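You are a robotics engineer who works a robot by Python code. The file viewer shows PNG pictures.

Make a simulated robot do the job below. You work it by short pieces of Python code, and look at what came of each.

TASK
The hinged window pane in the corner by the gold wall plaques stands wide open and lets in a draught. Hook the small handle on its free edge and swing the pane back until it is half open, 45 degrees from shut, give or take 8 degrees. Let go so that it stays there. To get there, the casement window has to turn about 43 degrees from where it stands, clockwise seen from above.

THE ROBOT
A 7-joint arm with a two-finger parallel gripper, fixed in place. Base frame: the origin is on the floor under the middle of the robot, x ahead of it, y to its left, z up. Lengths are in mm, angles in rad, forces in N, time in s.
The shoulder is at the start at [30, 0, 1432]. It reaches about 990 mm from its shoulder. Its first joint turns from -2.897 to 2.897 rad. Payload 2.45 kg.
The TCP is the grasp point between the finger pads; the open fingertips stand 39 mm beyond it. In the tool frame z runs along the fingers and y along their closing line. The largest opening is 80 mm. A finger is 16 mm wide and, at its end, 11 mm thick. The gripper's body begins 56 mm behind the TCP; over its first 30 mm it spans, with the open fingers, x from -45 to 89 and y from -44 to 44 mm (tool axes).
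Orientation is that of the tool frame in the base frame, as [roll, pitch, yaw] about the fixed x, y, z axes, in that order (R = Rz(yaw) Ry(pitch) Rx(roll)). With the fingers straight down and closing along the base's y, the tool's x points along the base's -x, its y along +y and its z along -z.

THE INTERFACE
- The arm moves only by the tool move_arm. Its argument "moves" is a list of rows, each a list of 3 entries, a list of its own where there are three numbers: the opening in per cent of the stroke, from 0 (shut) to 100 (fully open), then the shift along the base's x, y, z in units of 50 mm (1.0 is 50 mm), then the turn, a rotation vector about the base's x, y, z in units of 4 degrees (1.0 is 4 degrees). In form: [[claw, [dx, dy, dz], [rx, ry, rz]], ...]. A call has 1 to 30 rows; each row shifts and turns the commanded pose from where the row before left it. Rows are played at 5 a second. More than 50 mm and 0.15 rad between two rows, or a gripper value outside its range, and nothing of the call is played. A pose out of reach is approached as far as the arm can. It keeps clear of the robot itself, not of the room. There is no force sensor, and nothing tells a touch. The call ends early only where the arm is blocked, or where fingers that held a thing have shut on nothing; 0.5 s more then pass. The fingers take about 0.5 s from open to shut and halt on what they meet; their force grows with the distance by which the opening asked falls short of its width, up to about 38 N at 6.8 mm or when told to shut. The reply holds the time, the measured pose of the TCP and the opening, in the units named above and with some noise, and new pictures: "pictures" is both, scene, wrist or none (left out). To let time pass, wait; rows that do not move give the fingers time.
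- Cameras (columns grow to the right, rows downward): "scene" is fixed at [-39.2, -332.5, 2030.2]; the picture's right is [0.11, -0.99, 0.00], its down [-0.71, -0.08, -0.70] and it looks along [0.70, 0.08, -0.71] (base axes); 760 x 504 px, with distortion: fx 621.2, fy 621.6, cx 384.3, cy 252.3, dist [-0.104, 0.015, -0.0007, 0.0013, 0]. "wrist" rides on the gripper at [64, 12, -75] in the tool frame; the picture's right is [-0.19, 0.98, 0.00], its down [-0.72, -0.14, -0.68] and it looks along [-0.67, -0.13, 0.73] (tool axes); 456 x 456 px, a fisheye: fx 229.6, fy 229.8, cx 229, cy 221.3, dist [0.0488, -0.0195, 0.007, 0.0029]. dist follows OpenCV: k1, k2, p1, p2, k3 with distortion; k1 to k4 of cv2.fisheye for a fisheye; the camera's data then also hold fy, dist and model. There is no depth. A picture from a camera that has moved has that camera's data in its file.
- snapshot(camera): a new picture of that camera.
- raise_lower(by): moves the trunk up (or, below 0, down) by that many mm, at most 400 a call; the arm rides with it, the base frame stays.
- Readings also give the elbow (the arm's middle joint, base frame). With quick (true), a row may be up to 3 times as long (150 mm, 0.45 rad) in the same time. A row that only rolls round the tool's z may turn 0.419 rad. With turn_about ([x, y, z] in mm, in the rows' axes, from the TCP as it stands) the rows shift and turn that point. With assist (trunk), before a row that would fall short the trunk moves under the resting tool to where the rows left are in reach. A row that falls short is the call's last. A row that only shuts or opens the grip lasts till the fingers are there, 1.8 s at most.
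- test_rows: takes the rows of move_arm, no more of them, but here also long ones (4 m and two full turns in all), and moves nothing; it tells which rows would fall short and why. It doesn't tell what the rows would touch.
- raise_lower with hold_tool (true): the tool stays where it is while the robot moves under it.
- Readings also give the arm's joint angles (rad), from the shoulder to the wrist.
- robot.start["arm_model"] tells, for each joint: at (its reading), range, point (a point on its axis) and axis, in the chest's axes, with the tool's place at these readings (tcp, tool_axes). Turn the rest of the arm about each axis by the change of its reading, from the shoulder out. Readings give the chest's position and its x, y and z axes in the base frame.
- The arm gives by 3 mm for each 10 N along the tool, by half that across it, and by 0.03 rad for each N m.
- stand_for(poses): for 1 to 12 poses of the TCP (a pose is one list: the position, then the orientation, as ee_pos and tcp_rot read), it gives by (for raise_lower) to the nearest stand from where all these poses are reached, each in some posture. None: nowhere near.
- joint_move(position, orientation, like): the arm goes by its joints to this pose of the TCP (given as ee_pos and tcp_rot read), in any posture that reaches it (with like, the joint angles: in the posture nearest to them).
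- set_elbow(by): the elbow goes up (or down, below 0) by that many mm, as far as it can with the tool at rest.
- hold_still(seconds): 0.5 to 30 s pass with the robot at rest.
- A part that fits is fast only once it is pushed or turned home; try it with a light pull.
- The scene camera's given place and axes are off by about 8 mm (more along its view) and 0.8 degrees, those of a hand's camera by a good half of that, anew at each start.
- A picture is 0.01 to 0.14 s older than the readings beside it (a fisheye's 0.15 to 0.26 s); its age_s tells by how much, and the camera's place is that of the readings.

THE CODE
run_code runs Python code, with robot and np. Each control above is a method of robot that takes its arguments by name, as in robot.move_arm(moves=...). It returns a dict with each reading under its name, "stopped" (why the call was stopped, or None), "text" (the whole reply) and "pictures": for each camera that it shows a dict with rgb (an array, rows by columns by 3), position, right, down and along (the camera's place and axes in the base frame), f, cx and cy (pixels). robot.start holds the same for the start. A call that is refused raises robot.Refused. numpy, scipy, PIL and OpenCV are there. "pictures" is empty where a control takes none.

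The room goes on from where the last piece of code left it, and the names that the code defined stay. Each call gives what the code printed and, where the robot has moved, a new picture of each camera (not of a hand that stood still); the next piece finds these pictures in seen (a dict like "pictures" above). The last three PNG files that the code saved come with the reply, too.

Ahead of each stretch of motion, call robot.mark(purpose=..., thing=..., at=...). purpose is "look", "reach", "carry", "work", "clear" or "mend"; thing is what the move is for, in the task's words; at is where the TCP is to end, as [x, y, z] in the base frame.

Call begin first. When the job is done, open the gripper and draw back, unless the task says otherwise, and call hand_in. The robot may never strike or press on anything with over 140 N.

Request:
begin()

```text
The code runs in /workdir/runs/start0.
clock: 0.0
ee_pos: [544.1, 28.9, 1550.3]
tcp_rot: [3.14, 0.003, 3.14]
grip_width: 80.2
joint angles: [0.031, 0.26, 0.108, 1.573, -0.028, 1.311, 0.08]
elbow: [171.1, 1.7, 1813.8]
trunk travel left (down, up): [-460.0, 80.0]
chest position: [0.2, 0.0, 1431.5]
chest axes: [[1.0, -0.0004, -0.0003], [0.0004, 1.0, 0.0], [0.0003, 0.0, 1.0]]
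at 0 s; pictures: scene, wrist
```

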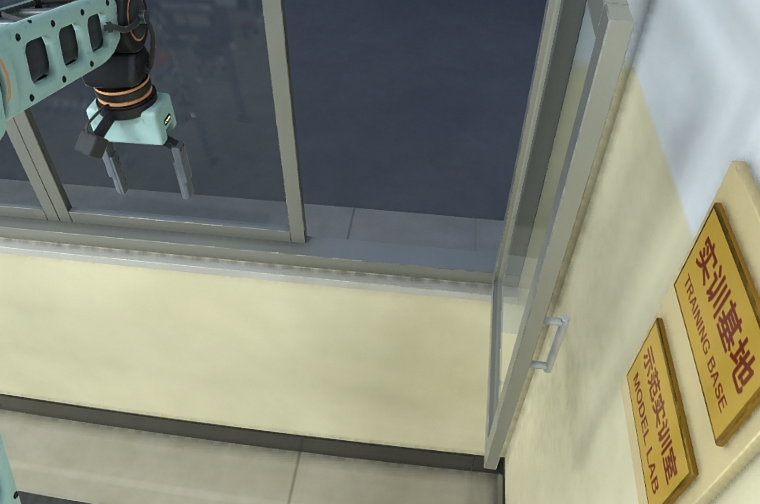

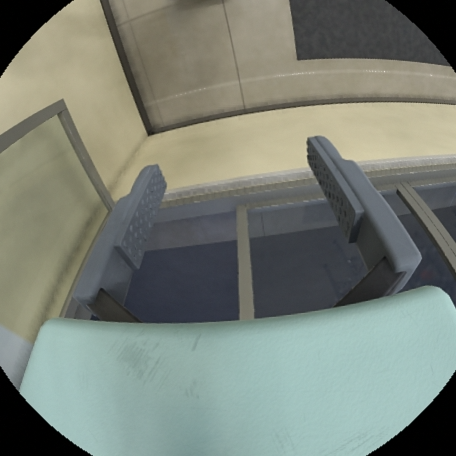

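```python
import numpy as np, cv2
from PIL import Image
s=robot.start
for k,v in s.items():
    if k!='pictures': print(k, v)
for c,p in s['pictures'].items():
    print(c,{k:v for k,v in p.items() if k!='rgb'})
sc=s['pictures']['scene']['rgb']; wr=s['pictures']['wrist']['rgb']
Image.fromarray(sc).resize((1520,1008),Image.LANCZOS).save('sc.png')
Image.fromarray(sc[250:504,440:640]).resize((1000,1270),Image.LANCZOS).save('sc_crop.png')
Image.fromarray(wr).resize((1368,1368),Image.LANCZOS).save('wr.png')
```

```text
stopped None
text clock: 0.0
ee_pos: [544.1, 28.9, 1550.3]
tcp_rot: [3.14, 0.003, 3.14]
grip_width: 80.2
joint angles: [0.031, 0.26, 0.108, 1.573, -0.028, 1.311, 0.08]
elbow: [171.1, 1.7, 1813.8]
trunk travel left (down, up): [-460.0, 80.0]
chest position: [0.2, 0.0, 1431.5]
chest axes: [[1.0, -0.0004, -0.0003], [0.0004, 1.0, 0.0], [0.0003, 0.0, 1.0]]
clock 0.0
ee_pos [544.1, 28.9, 1550.3]
tcp_rot [3.14, 0.003, 3.14]
grip_width 80.2
joint angles [0.031, 0.26, 0.108, 1.573, -0.028, 1.311, 0.08]
elbow [171.1, 1.7, 1813.8]
trunk travel left (down, up) [-460.0, 80.0]
chest position [0.2, 0.0, 1431.5]
chest axes [[1.0, -0.0004, -0.0003], [0.0004, 1.0, 0.0], [0.0003, 0.0, 1.0]]
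arm_model {'at': [0.03124, 0.26005, 0.10769, 1.57237, -0.0288, 1.31057, 0.08063], 'range': [[-2.86234, 2.86234], [-1.46608, 2.05949], [-2.56563, 2.56563], [0.03491, 2.56563], [-2.86234, 2.86234], [-2.00713, 2.00713], [-3.00197, 3.00197]], 'point': [[29.6, 0.0, -172.8], [29.6, 0.0, 0.3], [60.8, -1.0, 117.9], [171.8, -0.3, 382.2], [297.4, 8.7, 389.6], [542.7, 28.4, 324.2], [542.7, 28.4, 254.2]], 'axis': [[0.0003, 0.0, -1.0], [0.0313, 0.9995, 0.0], [0.2567, -0.0081, 0.9664], [-0.0727, 0.997, 0.0276], [0.9633, 0.0774, -0.2569], [-0.0801, 0.9968, -0.0001], [0.0004, -0.0001, -1.0]], 'slides': [False, False, False, False, False, False, False], 'tcp': [542.8, 28.4, 120.5], 'tool_axes': [[-1.0, 0.0005, -0.0004], [0.0005, 1.0, -0.0001], [0.0004, -0.0001, -1.0]]}
scene {'position': array([ -39.2, -332.5, 2030.2]), 'right': array([ 0.1149, -0.9934,  0.    ]), 'down': array([-0.7075, -0.0818, -0.702 ]), 'along': array([ 0.6973,  0.0806, -0.7122]), 'f': 621.2, 'cx': 384.3, 'cy': 252.3, 'fy': 621.6, 'dist': array([-0.104 ,  0.015 , -0.0007,  0.0013,  0.    ]), 'model': 'radial', 'age_s': 0.06}
wrist {'position': array([ 479.3,   42.2, 1626.3]), 'right': array([ 0.1946,  0.9809, -0.0022]), 'down': array([ 0.7181, -0.1409,  0.6815]), 'along': array([ 0.6682, -0.1343, -0.7318]), 'f': 229.6, 'cx': 229.0, 'cy': 221.3, 'fy': 229.8, 'dist': array([ 0.0488, -0.0195,  0.007 ,  0.0029]), 'model': 'fisheye', 'age_s': 0.211}
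at 0 s; pictures: sc.png, sc_crop.png, wr.png
```

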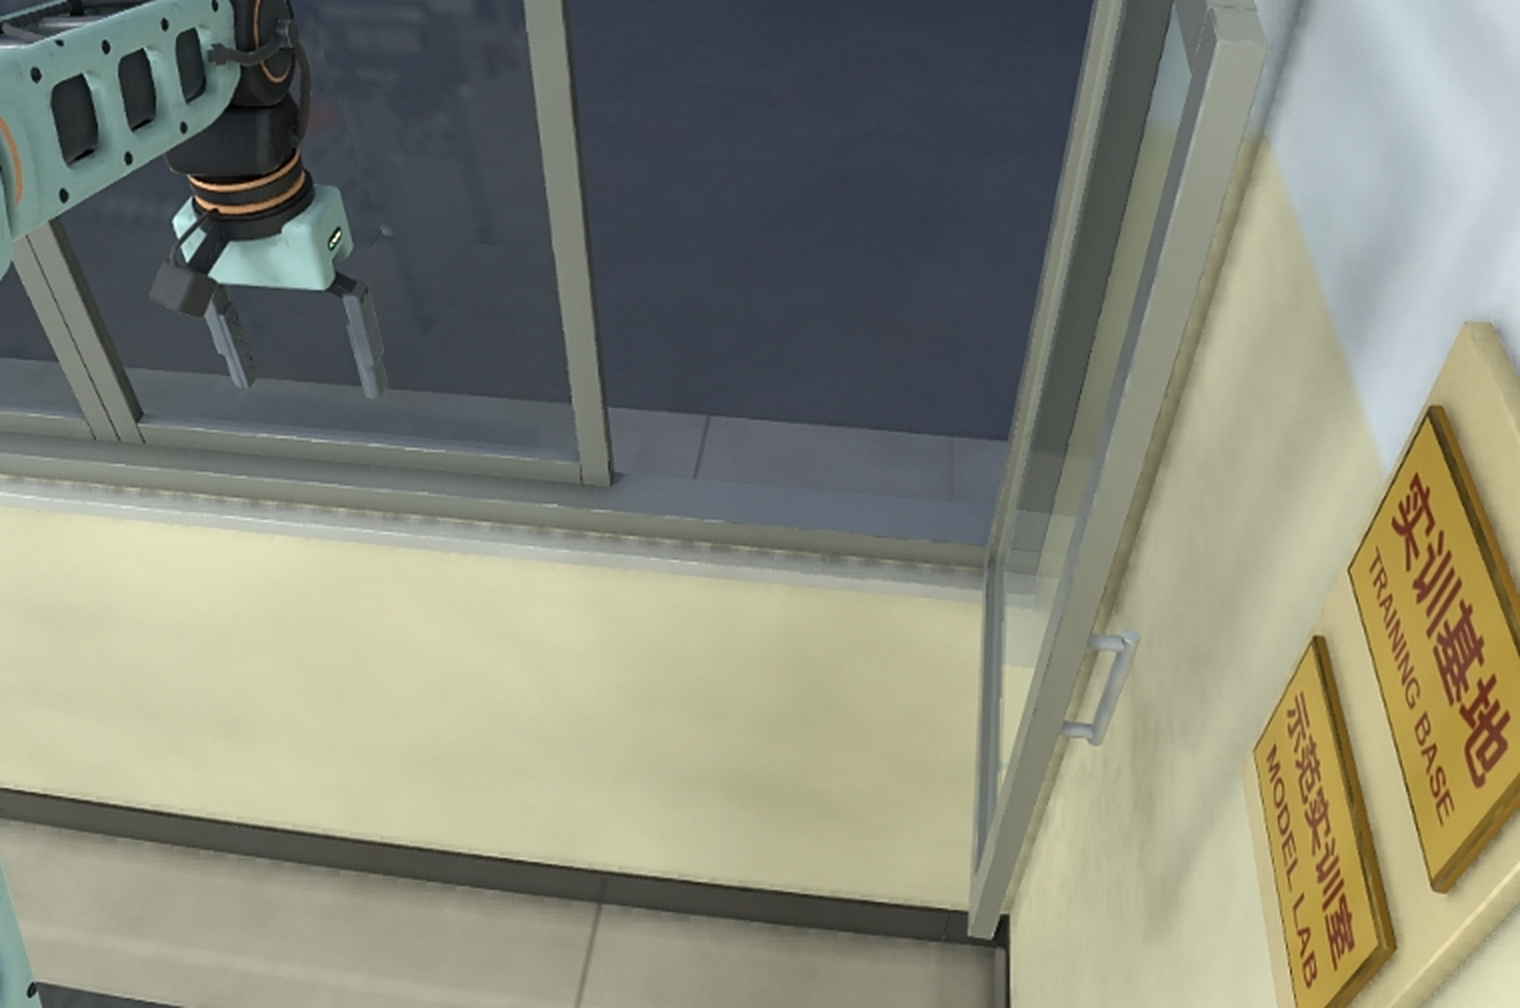

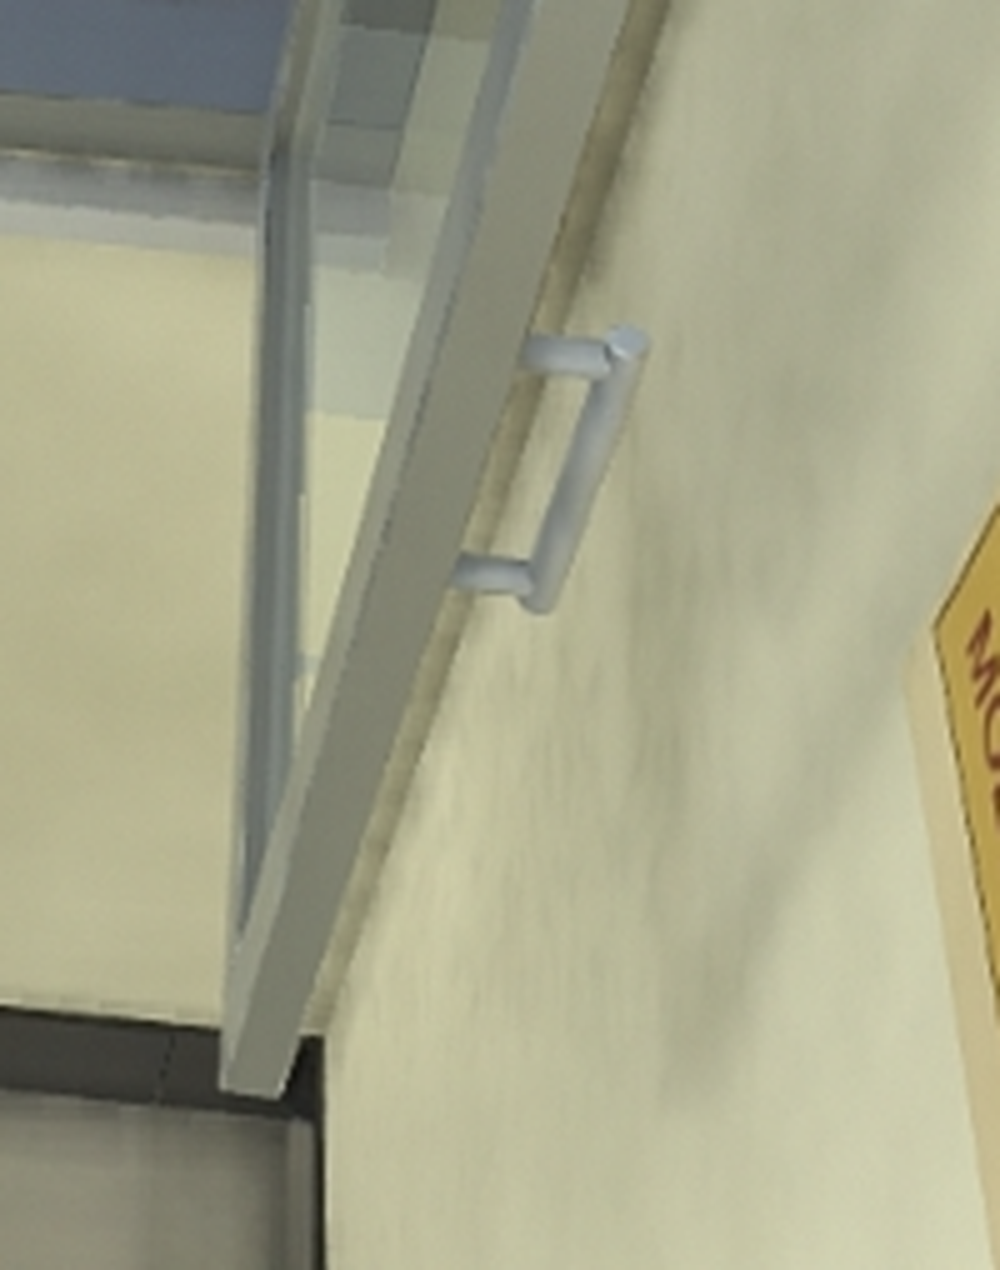

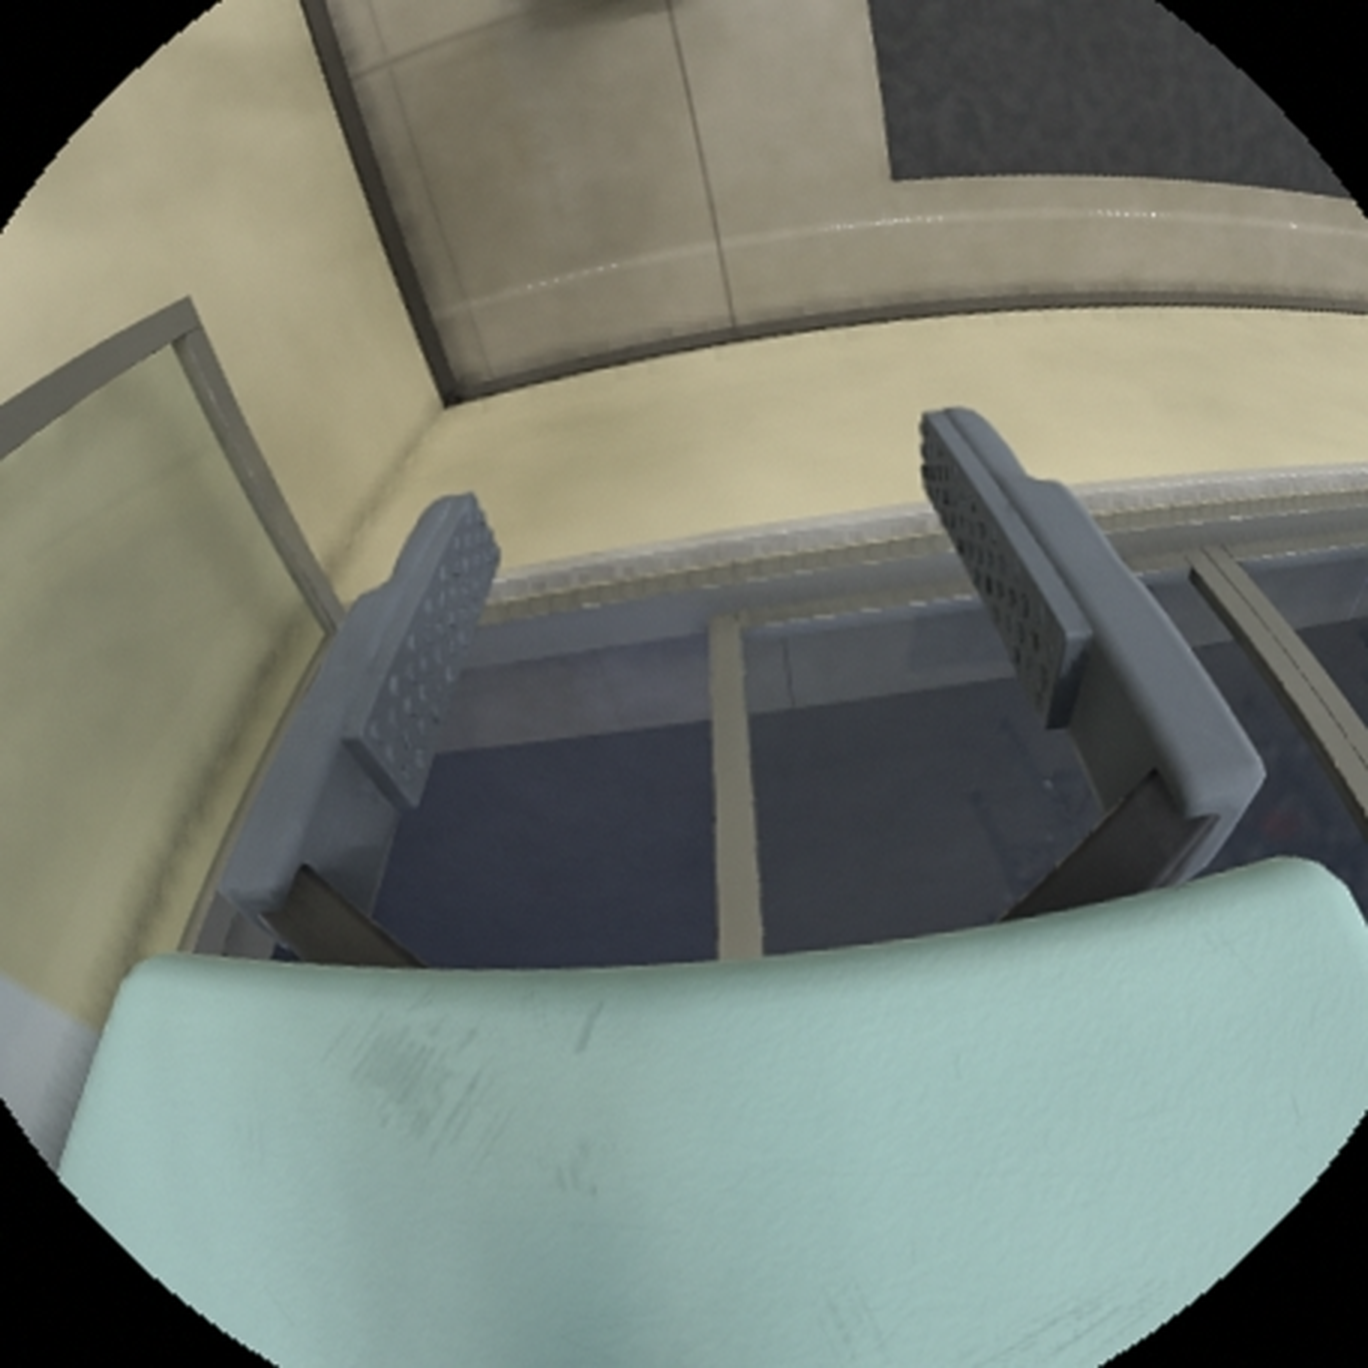

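```python
def ray(p,u,v):
    K=np.array([[p['f'],0,p['cx']],[0,p['fy'],p['cy']],[0,0,1.]])
    pt=np.array([[[u,v]]],float)
    if p['model']=='fisheye':
        x,y=cv2.fisheye.undistortPoints(pt,K,np.array(p['dist'],float))[0,0]
    else:
        x,y=cv2.undistortPointsIter(pt,K,np.array(p['dist'],float),None,None,(3,100,1e-9))[0,0]
    d=x*np.array(p['right'])+y*np.array(p['down'])+np.array(p['along'])
    return np.array(p['position'],float), d/np.linalg.norm(d)
def proj(p,P):
    P=np.atleast_2d(np.array(P,float))-p['position']
    C=np.stack([P@p['right'],P@p['down'],P@p['along']],1)
    K=np.array([[p['f'],0,p['cx']],[0,p['fy'],p['cy']],[0,0,1.]])
    if p['model']=='fisheye':
        r=np.hypot(C[:,0],C[:,1]); th=np.arctan2(r,C[:,2]); k=p['dist']
        td=th*(1+k[0]*th**2+k[1]*th**4+k[2]*th**6+k[3]*th**8)
        return np.stack([p['f']*td*C[:,0]/r+p['cx'],p['fy']*td*C[:,1]/r+p['cy']],1)
    return cv2.projectPoints(C,np.zeros(3),np.zeros(3),K,np.array(p['dist'],float))[0][:,0]
def tri(*rays):
    A=np.zeros((3,3));b=np.zeros(3)
    for o,d in rays:
        M=np.eye(3)-np.outer(d,d);A+=M;b+=M@o
    X=np.linalg.solve(A,b)
    return X.round(1),[round(float(np.linalg.norm(np.cross(X-o,d))),1) for o,d in rays]
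def hit(r,ax,val):
    o,d=r; return (o+d*(val-o[ax])/d[ax]).round(1)
def crop(p,x0,y0,x1,y1,k,name,step=10,pts=None):
    im=cv2.resize(p['rgb'][y0:y1,x0:x1],None,fx=k,fy=k,interpolation=cv2.INTER_CUBIC).copy()
    for x in range((x0//step+1)*step,x1,step):
        X=int((x-x0+.5)*k); cv2.line(im,(X,0),(X,8),(255,0,0),1); cv2.putText(im,str(x),(X-12,20),0,.4,(255,0,0),1)
    for y in range((y0//step+1)*step,y1,step):
        Y=int((y-y0+.5)*k); cv2.line(im,(0,Y),(8,Y),(255,0,0),1); cv2.putText(im,str(y),(10,Y+4),0,.4,(255,0,0),1)
        for x in range((x0//step+1)*step,x1,step):
            cv2.circle(im,(int((x-x0+.5)*k),Y),1,(255,0,0),-1)
    if pts is not None:
        for u,v in pts: cv2.drawMarker(im,(int((u-x0+.5)*k),int((v-y0+.5)*k)),(0,255,0),0,8,1)
    Image.fromarray(im).save(name)
S0=s['pictures']['scene'];W0=s['pictures']['wrist']
print('free bottom corner',tri(ray(S0,484,467),ray(W0,62.7,98.3)))
print('mullion foot R',tri(ray(S0,305.5,242.5),ray(W0,236.3,205.5)))
print('mullion foot L',tri(ray(S0,290.5,241.5),ray(W0,246,204.5)))
print('mull2 foot',tri(ray(S0,72,221.5),ray(W0,398,184)))
print('floor line',tri(ray(S0,300.5,451),ray(W0,244.5,109.5)), hit(ray(S0,300.5,451),2,0),hit(ray(W0,244.5,109.5),2,0))
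print('floor corner',hit(ray(S0,502,474),2,0),hit(ray(W0,151,130),2,0))
print('floor wall',hit(ray(S0,2,407),2,0),hit(ray(W0,110,10),2,0),hit(ray(W0,450,102),2,0))
print('tips',proj(S0,[[544,28.9+45,1511],[544,28.9-45,1511]]))
crop(S0,470,420,530,490,14,'a.png')
crop(S0,515,300,585,390,12,'b.png')
crop(S0,560,0,660,70,12,'c.png')
```

```text
free bottom corner (array([ 462. , -451.4, 1009.6]), [3.4, 3.4])
mullion foot R (array([ 969.5,  -30.7, 1013. ]), [1.6, 1.6])
mullion foot L (array([ 966.4,    3.5, 1017.3]), [3.0, 3.0])
mull2 foot (array([ 950.2,  551.3, 1040. ]), [5.3, 5.3])
floor line (array([916.7,  62.4,  55. ]), [6.9, 6.9]) [937.9  78.2   0. ] [937.3  58.1   0. ]
floor corner [ 932.  -627.2    0. ] [ 933.4 -648.8    0. ]
floor wall [ 951.6 1259.7    0. ] [   4.9 -644.6    0. ] [ 948.3 1898.4    0. ]
tips [[131.00458645 190.92597459]
 [194.98082169 195.53043829]]
at 0 s; pictures: a.png, b.png, c.png
```

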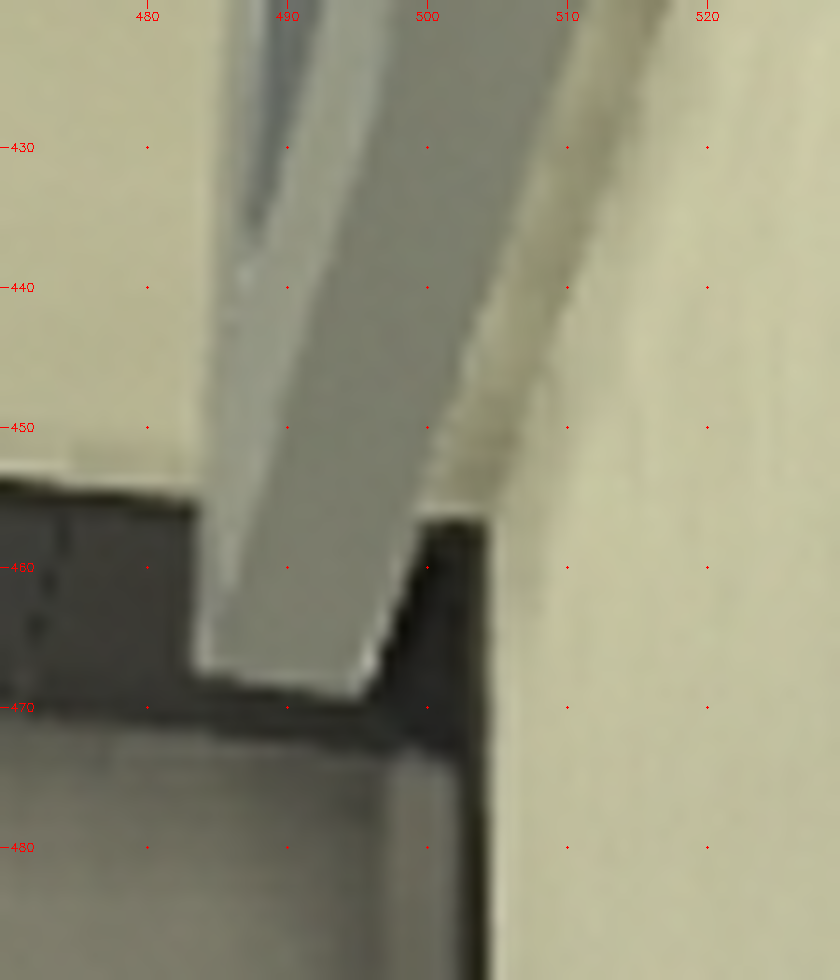

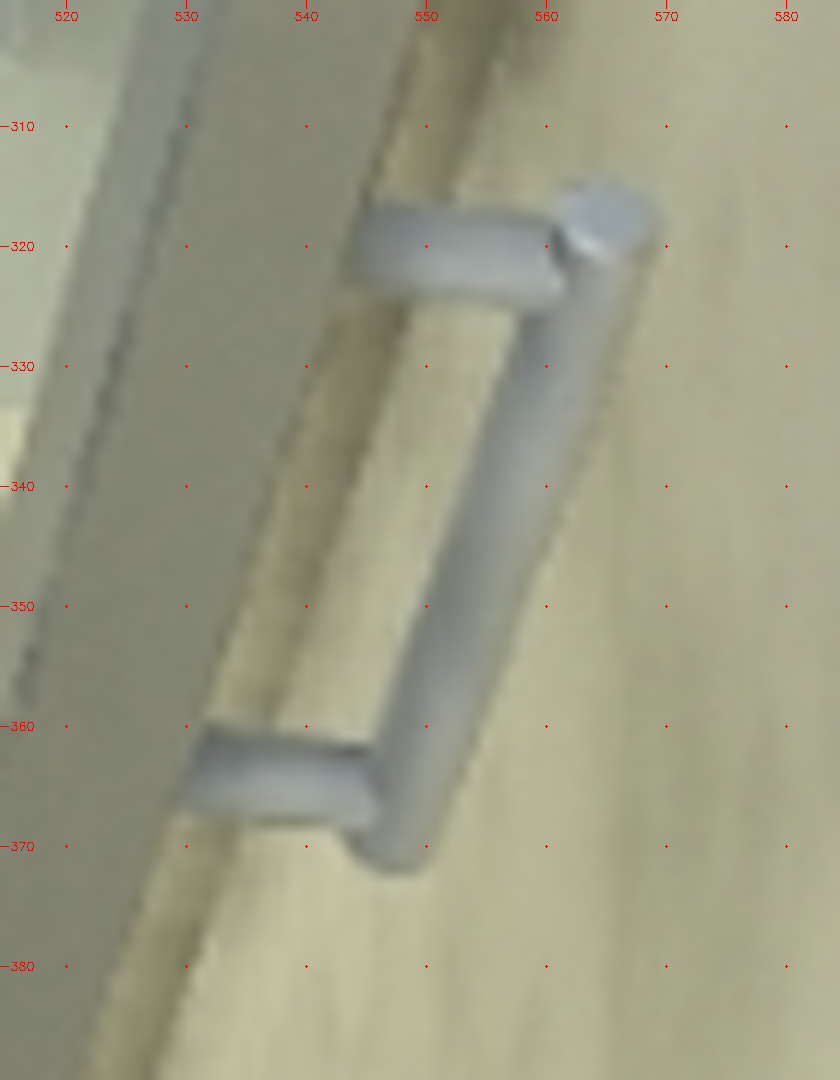

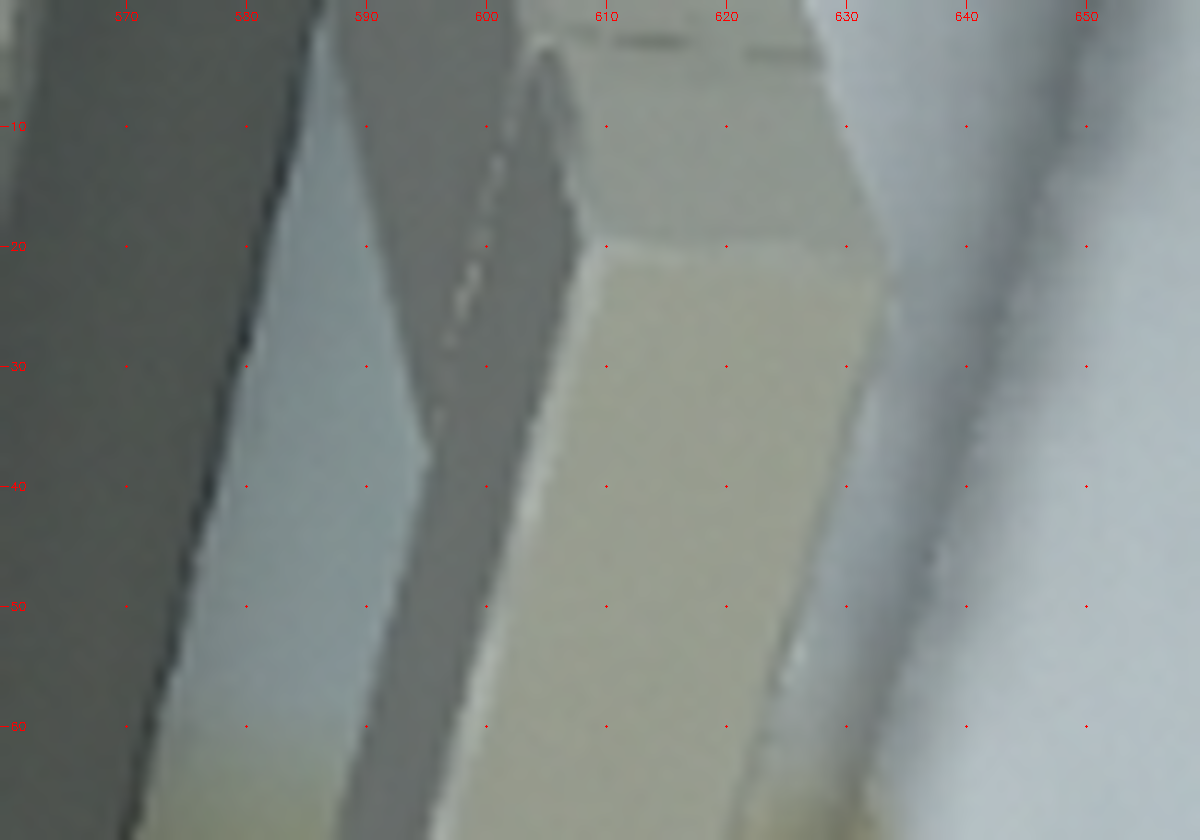

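```python
crop(S0,70,100,210,210,8,'a.png')
crop(W0,30,80,180,230,8,'b.png')
crop(S0,460,200,560,340,9,'c.png')
for nm,uv in dict(boardtop=(735,162),pl1top=(716,203),pl1l=(675,285),pl1b=(717,445),pl2top=(657,318),pl2l=(627,375)).items():
    print(nm,hit(ray(S0,uv[0]+7,uv[1]),1,-640),hit(ray(S0,uv[0]+7,uv[1]),1,-560))
for nm,uv in dict(top=(565,317.5),bot=(547,369),post1=(544,320),post2=(530,363)).items():
    print(nm,hit(ray(S0,uv[0]+7,uv[1]),0,480),hit(ray(S0,*uv),0,480))
for nm,uv in dict(tl=(608,20),tr=(634,22),bl=(483.5,467.5),br=(495.5,469.5)).items():
    print(nm,hit(ray(S0,uv[0]+7,uv[1]),0,462),hit(ray(S0,*uv),0,462))
```

```text
boardtop [ 497.6 -640.  1656.8] [ 357.9 -560.  1754. ]
pl1top [ 496.  -640.  1602.5] [ 356.7 -560.  1713.8]
pl1l [ 496.2 -640.  1468.8] [ 356.9 -560.  1614.9]
pl1b [ 281.6 -640.  1465.7] [ 198.2 -560.  1612.5]
pl2top [ 498.8 -640.  1400.8] [ 358.8 -560.  1564.5]
pl2l [ 500.  -640.  1265.2] [ 359.7 -560.  1464.3]
top [ 480.  -515.1 1408.9] [ 480.  -506.3 1407.7]
bot [ 480.  -515.2 1292. ] [ 480.  -505.5 1290.5]
post1 [ 480.  -489.8 1400.3] [ 480.  -480.9 1399.1]
post2 [ 480. -489. 1303.] [ 480.  -479.4 1301.5]
tl [ 462.  -464.6 1811.2] [ 462.  -459.  1810.8]
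tr [ 462.  -486.  1811.3] [ 462.  -480.3 1810.8]
bl [ 462.  -461.5 1003.7] [ 462.  -449.5 1001.1]
br [ 462.  -482.9 1000.3] [ 462.  -471.   997.8]
at 0 s; pictures: a.png, b.png, c.png
```

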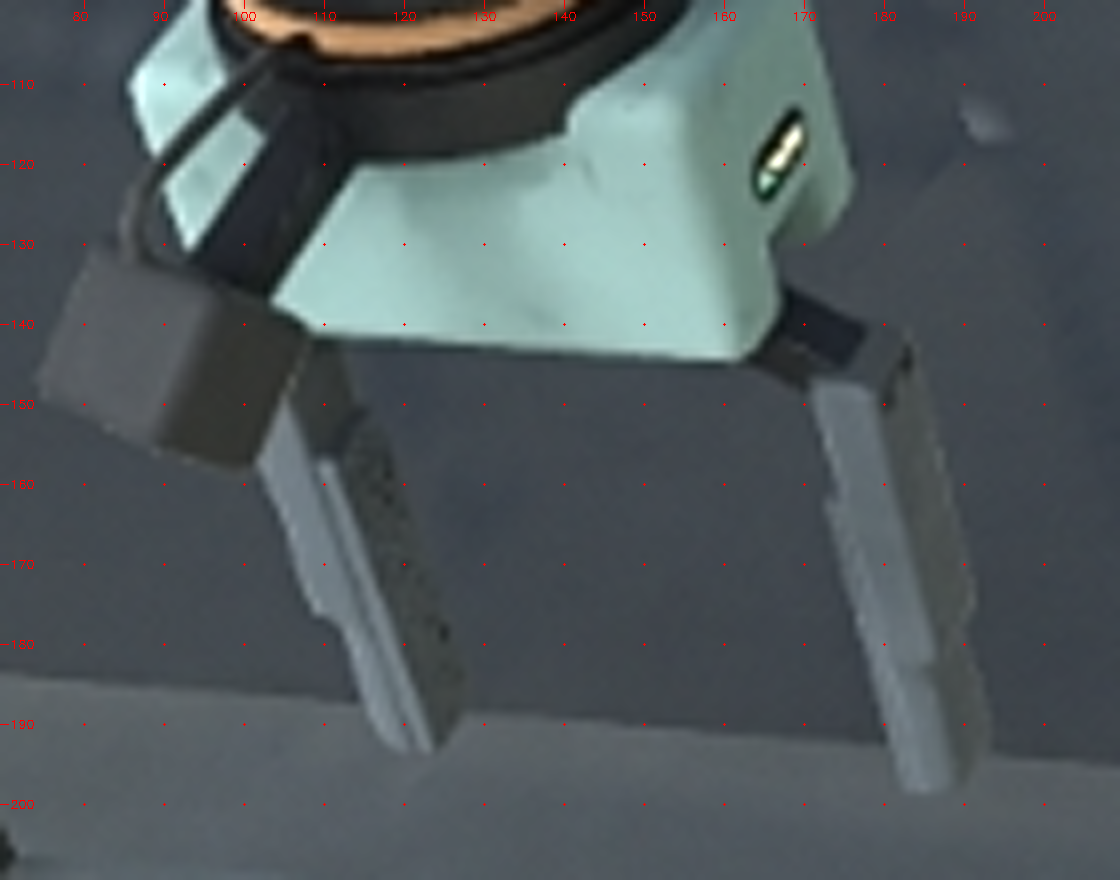

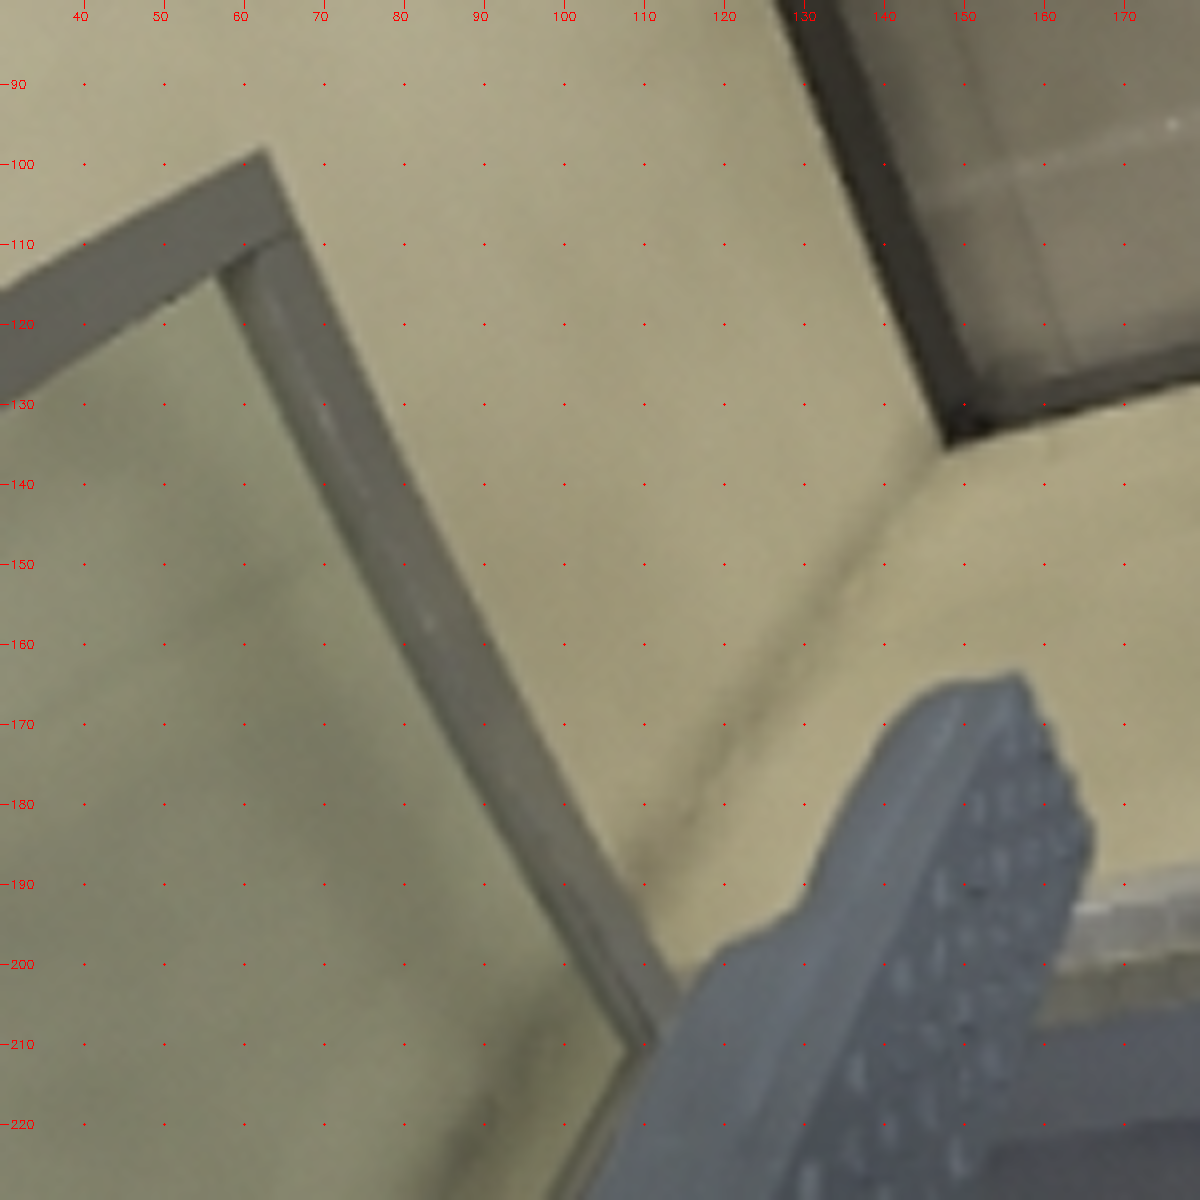

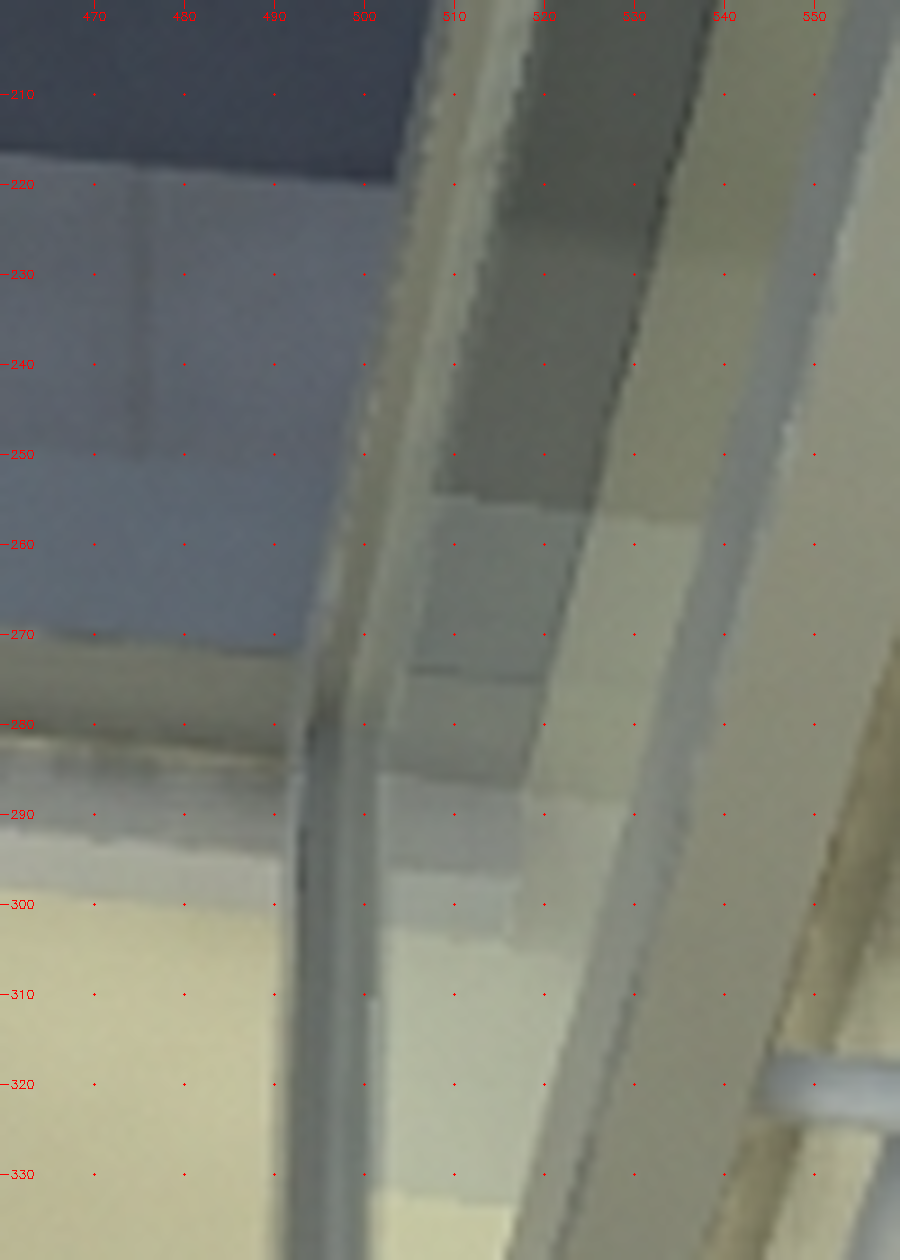

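```python
from scipy.spatial.transform import Rotation as Rot, Slerp
from scipy.optimize import least_squares
def Rof(rpy): return Rot.from_euler('xyz',rpy).as_matrix()
def corr(p,c):
    B=np.stack([p['right'],p['down'],p['along']],1)
    B2=B@Rot.from_rotvec(np.radians(c[3:6])).as_matrix()
    q=dict(p); q['position']=p['position']+B@np.array(c[:3]); q['right'],q['down'],q['along']=B2.T
    return q
init=dict(fx=462,fy=-461,th=-2,z0=1003,z1=1811,t=22,W=480,sw=30,ha=16,hn=53,hz0=1292,hz1=1409,wx=945,wy=-645,mx=965,my=-35,mz=1013,ty=60,sk=80,mw=34)
names=list(init)
def pane(m,a,n,z):
    th=np.radians(m['th']); u=np.array([np.cos(th),np.sin(th),0]); nn=np.array([np.sin(th),-np.cos(th),0])
    return np.array([m['fx'],m['fy'],z])+a*u+n*nn
T0=np.array(s['ee_pos']);R0=Rof(s['tcp_rot'])
obs=[ # (pic, uv, fn, sigma)
 (S0,(123.7,193.5),lambda m:T0+R0@[8,40,39],1),(S0,(182,198.5),lambda m:T0+R0@[8,-40,39],1),
 (W0,(157,163.3),lambda m:T0+R0@[8,-40,39],2.5),(W0,(307,137),lambda m:T0+R0@[8,40,39],2.5),
 (S0,(483.3,467.7),lambda m:pane(m,0,0,m['z0']),.6),(S0,(495.7,469.5),lambda m:pane(m,0,m['t'],m['z0']),.6),
 (S0,(608.5,20),lambda m:pane(m,0,0,m['z1']),1),(S0,(634.3,22),lambda m:pane(m,0,m['t'],m['z1']),1),
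 (W0,(62.5,97.7),lambda m:pane(m,0,0,m['z0']),.5),(W0,(67.2,107.6),lambda m:pane(m,m['sw'],0,m['z0']),.7),
 (S0,(565,317.5),lambda m:pane(m,m['ha'],m['hn'],m['hz1']),.6),(S0,(547,369),lambda m:pane(m,m['ha'],m['hn'],m['hz0']),.6),
 (S0,(305.5,242.5),lambda m:[m['mx'],m['my'],m['mz']],1),(W0,(236.3,205.5),lambda m:[m['mx'],m['my'],m['mz']],1),
 (S0,(290.5,241.5),lambda m:[m['mx'],m['my']+m['mw'],m['mz']],1),(W0,(246,204.5),lambda m:[m['mx'],m['my']+m['mw'],m['mz']],1),
 (S0,(300.5,451),lambda m:[m['wx'],m['ty'],0],1),(W0,(244.5,109.5),lambda m:[m['wx'],m['ty'],0],1),
 (S0,(502.3,473.7),lambda m:[m['wx'],m['wy'],0],1),(W0,(152.5,130.5),lambda m:[m['wx'],m['wy'],0],1),
]
Z=np.array([0,0,1.]);X=np.array([1.,0,0]);Y=np.array([0,1.,0])
lines=[ # (pic, uv, fn->(P,dir), sigma)
 (W0,(30,115.7),lambda m:(pane(m,0,0,0),Z),.7),(W0,(0,135.5),lambda m:(pane(m,0,0,0),Z),1),
 (W0,(114.5,203),lambda m:(pane(m,0,0,m['z0']),pane(m,1,0,0)-pane(m,0,0,0)),.6),
 (S0,(490.6,305),lambda m:(pane(m,0,0,m['z0']),pane(m,1,0,0)-pane(m,0,0,0)),.6),
 (S0,(2,407),lambda m:([m['wx'],0,0],Y),3),(W0,(450,102.5),lambda m:([m['wx'],0,0],Y),3),
 (S0,(262,0),lambda m:([m['mx'],m['my']+m['mw'],0],Z),1),
 (S0,(507,201),lambda m:(pane(m,m['W'],0,0),Z),1),
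]
def res(x):
    m=dict(zip(names,x[12:])); r=list(x[:3]/[6,6,9])+list(x[3:6]/.6)+list(x[6:9]/3.5)+list(x[9:12]/.35)
    r+= [(m['ha']-m['sw']/2)/5,(m['W']-480)/50]
    C={}
    def cam(p):
        if id(p) not in C: C[id(p)]=corr(p,x[6:12] if p['model']=='fisheye' else x[:6])
        return C[id(p)]
    for p,uv,fn,sg in obs: r+=list((proj(cam(p),fn(m))[0]-uv)/sg)
    for p,uv,fn,sg in lines:
        o,d=ray(cam(p),*uv);P,e=fn(m); n=np.cross(np.array(P)-o,e); n/=np.linalg.norm(n); r.append(n@d*p['f']/sg)
    return np.array(r)
def fit():
    global M,XS
    o=least_squares(res,np.r_[np.zeros(12),[init[k] for k in names]]); XS=o.x
    sd=np.sqrt(np.diag(np.linalg.pinv(o.jac.T@o.jac)))
    M=dict(zip(names,o.x[12:])); print(o.x[:12].round(2)); print({k:(round(M[k],1),round(sd[12+i],1)) for i,k in enumerate(names)}); print(o.fun.round(1))
    print('handle',pane(M,M['ha'],M['hn'],(M['hz0']+M['hz1'])/2))
np.set_printoptions(suppress=True,linewidth=160,legacy='1.25')
fit()
```

```text
[ 1.01  0.37  4.76  0.21  0.54 -0.58 -1.43  1.91  6.52 -0.21 -0.17 -0.1 ]
{'fx': (469.8, 3.0), 'fy': (-463.3, 4.2), 'th': (-1.9, 0.3), 'z0': (1002.3, 5.4), 'z1': (1810.3, 3.1), 't': (21.4, 0.9), 'W': (462.5, 20.6), 'sw': (33.9, 2.5), 'ha': (17.0, 5.2), 'hn': (50.8, 1.9), 'hz0': (1295.0, 8.1), 'hz1': (1410.8, 6.8), 'wx': (949.7, 7.0), 'wy': (-654.8, 5.8), 'mx': (993.2, 8.9), 'my': (-39.0, 3.4), 'mz': (993.2, 9.5), 'ty': (50.1, 4.8), 'sk': (44887.7, 0.0), 'mw': (35.2, 2.6)}
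[ 0.2  0.1  0.5  0.4  0.9 -1.  -0.4  0.5  1.9 -0.6 -0.5 -0.3  0.  -0.3  0.3  0.1 -0.3  0.1  0.9 -0.  -1.   0.5  0.2  0.1 -0.1 -0.1 -0.1 -0.4  0.1  0.4  0.4
  0.3 -0.4  0.2  0.3  0.1 -0.3 -0.1 -0.   0.  -0.   0.   0.5 -0.3  0.1 -0.4  0.1  0.   0.3  0.4 -0.3  0.  -0.8  0.2 -0.1 -0.7  0.1 -0.1  0.4  0.3  0.3  0.1]
handle [ 485.06476901 -514.56876645 1352.90649573]
at 0 s; pictures: none, as the robot has not moved
```

```python
def Rtool(yaw): return (Rot.from_euler('z',yaw,degrees=True)*Rot.from_euler('y',90,degrees=True)).as_matrix()
def rows_from(poses,P,R):
    out=[]
    for g,p,r in poses:
        out.append([float(g),list((np.array(p)-P)/50),list(np.degrees(Rot.from_matrix(r@R.T).as_rotvec())/4)]); P=np.array(p);R=r
    return out
def ease(n,k=3):
    w=np.minimum(1,np.minimum(np.arange(1,n+1),np.arange(n,0,-1))/(k+1)); return np.cumsum(w)/w.sum()
Ppre=np.array([375,-511,1353.]);Rpre=Rtool(-2)
C1=np.array([350,-320,1400.])
tt=np.linspace(0,1,400)[:,None];B=(1-tt)**2*T0+2*tt*(1-tt)*C1+tt**2*Ppre
L=np.r_[0,np.cumsum(np.linalg.norm(np.diff(B,axis=0),axis=1))]
sl=Slerp([0,1],Rot.from_matrix([R0,Rpre]))
poses=[(100-68*min(1,e*1.25),np.array([np.interp(e*L[-1],L,B[:,i]) for i in range(3)]),sl(min(1,e)).as_matrix()) for e in ease(19)]
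rowsA=rows_from(poses,T0,R0)
for g,p,r in poses: print(round(g),p.round(),(p+r[:,2]*52).round())
H=pane(M,470,11,1353.)
Pg=np.array([450,-513.5,1353.])
sw=[(30,Pg,Rpre)]+[(0,H+Rot.from_euler('z',-a,degrees=True).apply(Pg-H),Rtool(-2-a)) for a in np.linspace(5,43,8)]
print(robot.test_rows(moves=rowsA+rows_from(sw,Ppre,Rpre))['text'])
print(H,sw[-1])
```

```text
99 [ 540.   21. 1547.] [ 541.   21. 1495.]
96 [ 531.    6. 1540.] [ 535.    6. 1488.]
92 [ 519.  -18. 1530.] [ 526.  -18. 1479.]
87 [ 502.  -49. 1517.] [ 515.  -50. 1467.]
81 [ 486.  -81. 1504.] [ 504.  -82. 1455.]
76 [ 471. -113. 1491.] [ 493. -114. 1444.]
71 [ 456. -146. 1478.] [ 483. -146. 1433.]
65 [ 442. -179. 1465.] [ 473. -179. 1423.]
60 [ 429. -212. 1452.] [ 464. -213. 1413.]
55 [ 417. -245. 1439.] [ 455. -246. 1404.]
50 [ 405. -279. 1426.] [ 447. -280. 1395.]
44 [ 395. -314. 1414.] [ 440. -315. 1387.]
39 [ 386. -349. 1402.] [ 433. -350. 1380.]
34 [ 379. -384. 1390.] [ 428. -385. 1372.]
32 [ 375. -420. 1379.] [ 425. -421. 1366.]
32 [ 372. -456. 1368.] [ 424. -458. 1360.]
32 [ 373. -484. 1360.] [ 424. -485. 1356.]
32 [ 374. -502. 1355.] [ 426. -504. 1354.]
32 [ 375. -511. 1353.] [ 427. -513. 1353.]
every row is in reach
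[ 939.18334627 -489.94598296 1353.        ] (0, array([ 565.35349421, -173.55006059, 1353.        ]), array([[ 0.        ,  0.70710678,  0.70710678],
       [-0.        ,  0.70710678, -0.70710678],
       [-1.        ,  0.        ,  0.        ]]))
at 0 s; pictures: scene, wrist
```

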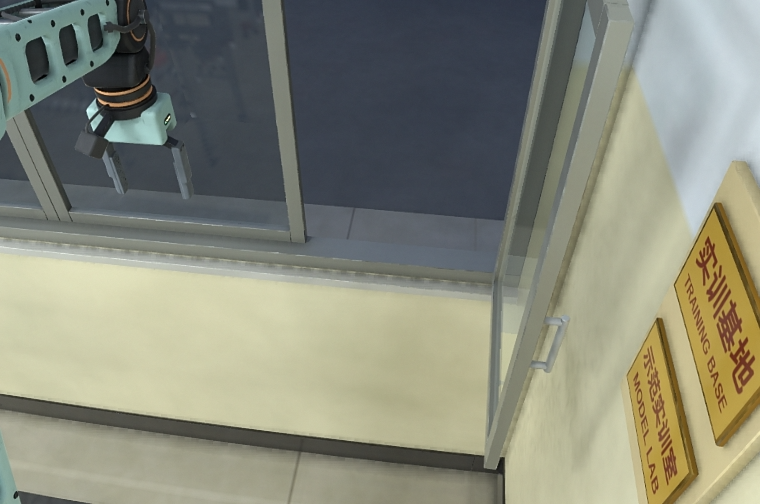

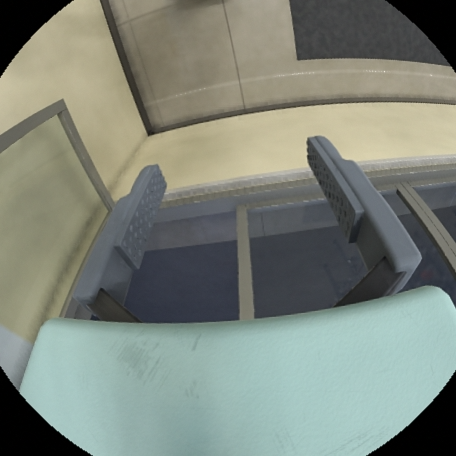

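```python
robot.mark(purpose="reach",thing="small handle on the window pane's free edge",at=list(map(float,Ppre)))
r1=robot.move_arm(moves=rowsA,pictures="none")
print(r1['text'])
Pc=Ppre.copy();Rc=Rpre.copy()
W1=robot.snapshot(camera='wrist')['pictures']['wrist'];S1=robot.snapshot(camera='scene')['pictures']['scene']
hp=[pane(M,M['ha'],M['hn'],M['hz0']),pane(M,M['ha'],M['hn'],M['hz1']),pane(M,0,0,1300),pane(M,0,M['t'],1300)]
crop(W1,130,20,310,260,5,'a.png',pts=proj(corr(W1,XS[6:12]),hp))
crop(S1,480,280,700,504,5,'b.png')
```

```text
clock: 4.4
ee_pos: [376.4, -512.1, 1353.3]
tcp_rot: [-3.125, 1.565, 3.117]
grip_width: 26.7
joint angles: [1.019, 0.867, -0.36, 1.864, 2.002, 1.646, -2.632]
elbow: [191.2, -290.8, 1667.5]
joints allow a turn about the tool's z of: [5.76, -0.349]
trunk travel left (down, up): [-460.0, 80.0]
chest position: [-0.1, -0.2, 1431.5]
chest axes: [[1.0, 0.0004, -0.0003], [-0.0004, 1.0, 0.0001], [0.0003, -0.0001, 1.0]]
at 4 s; pictures: scene, wrist, a.png, b.png
```

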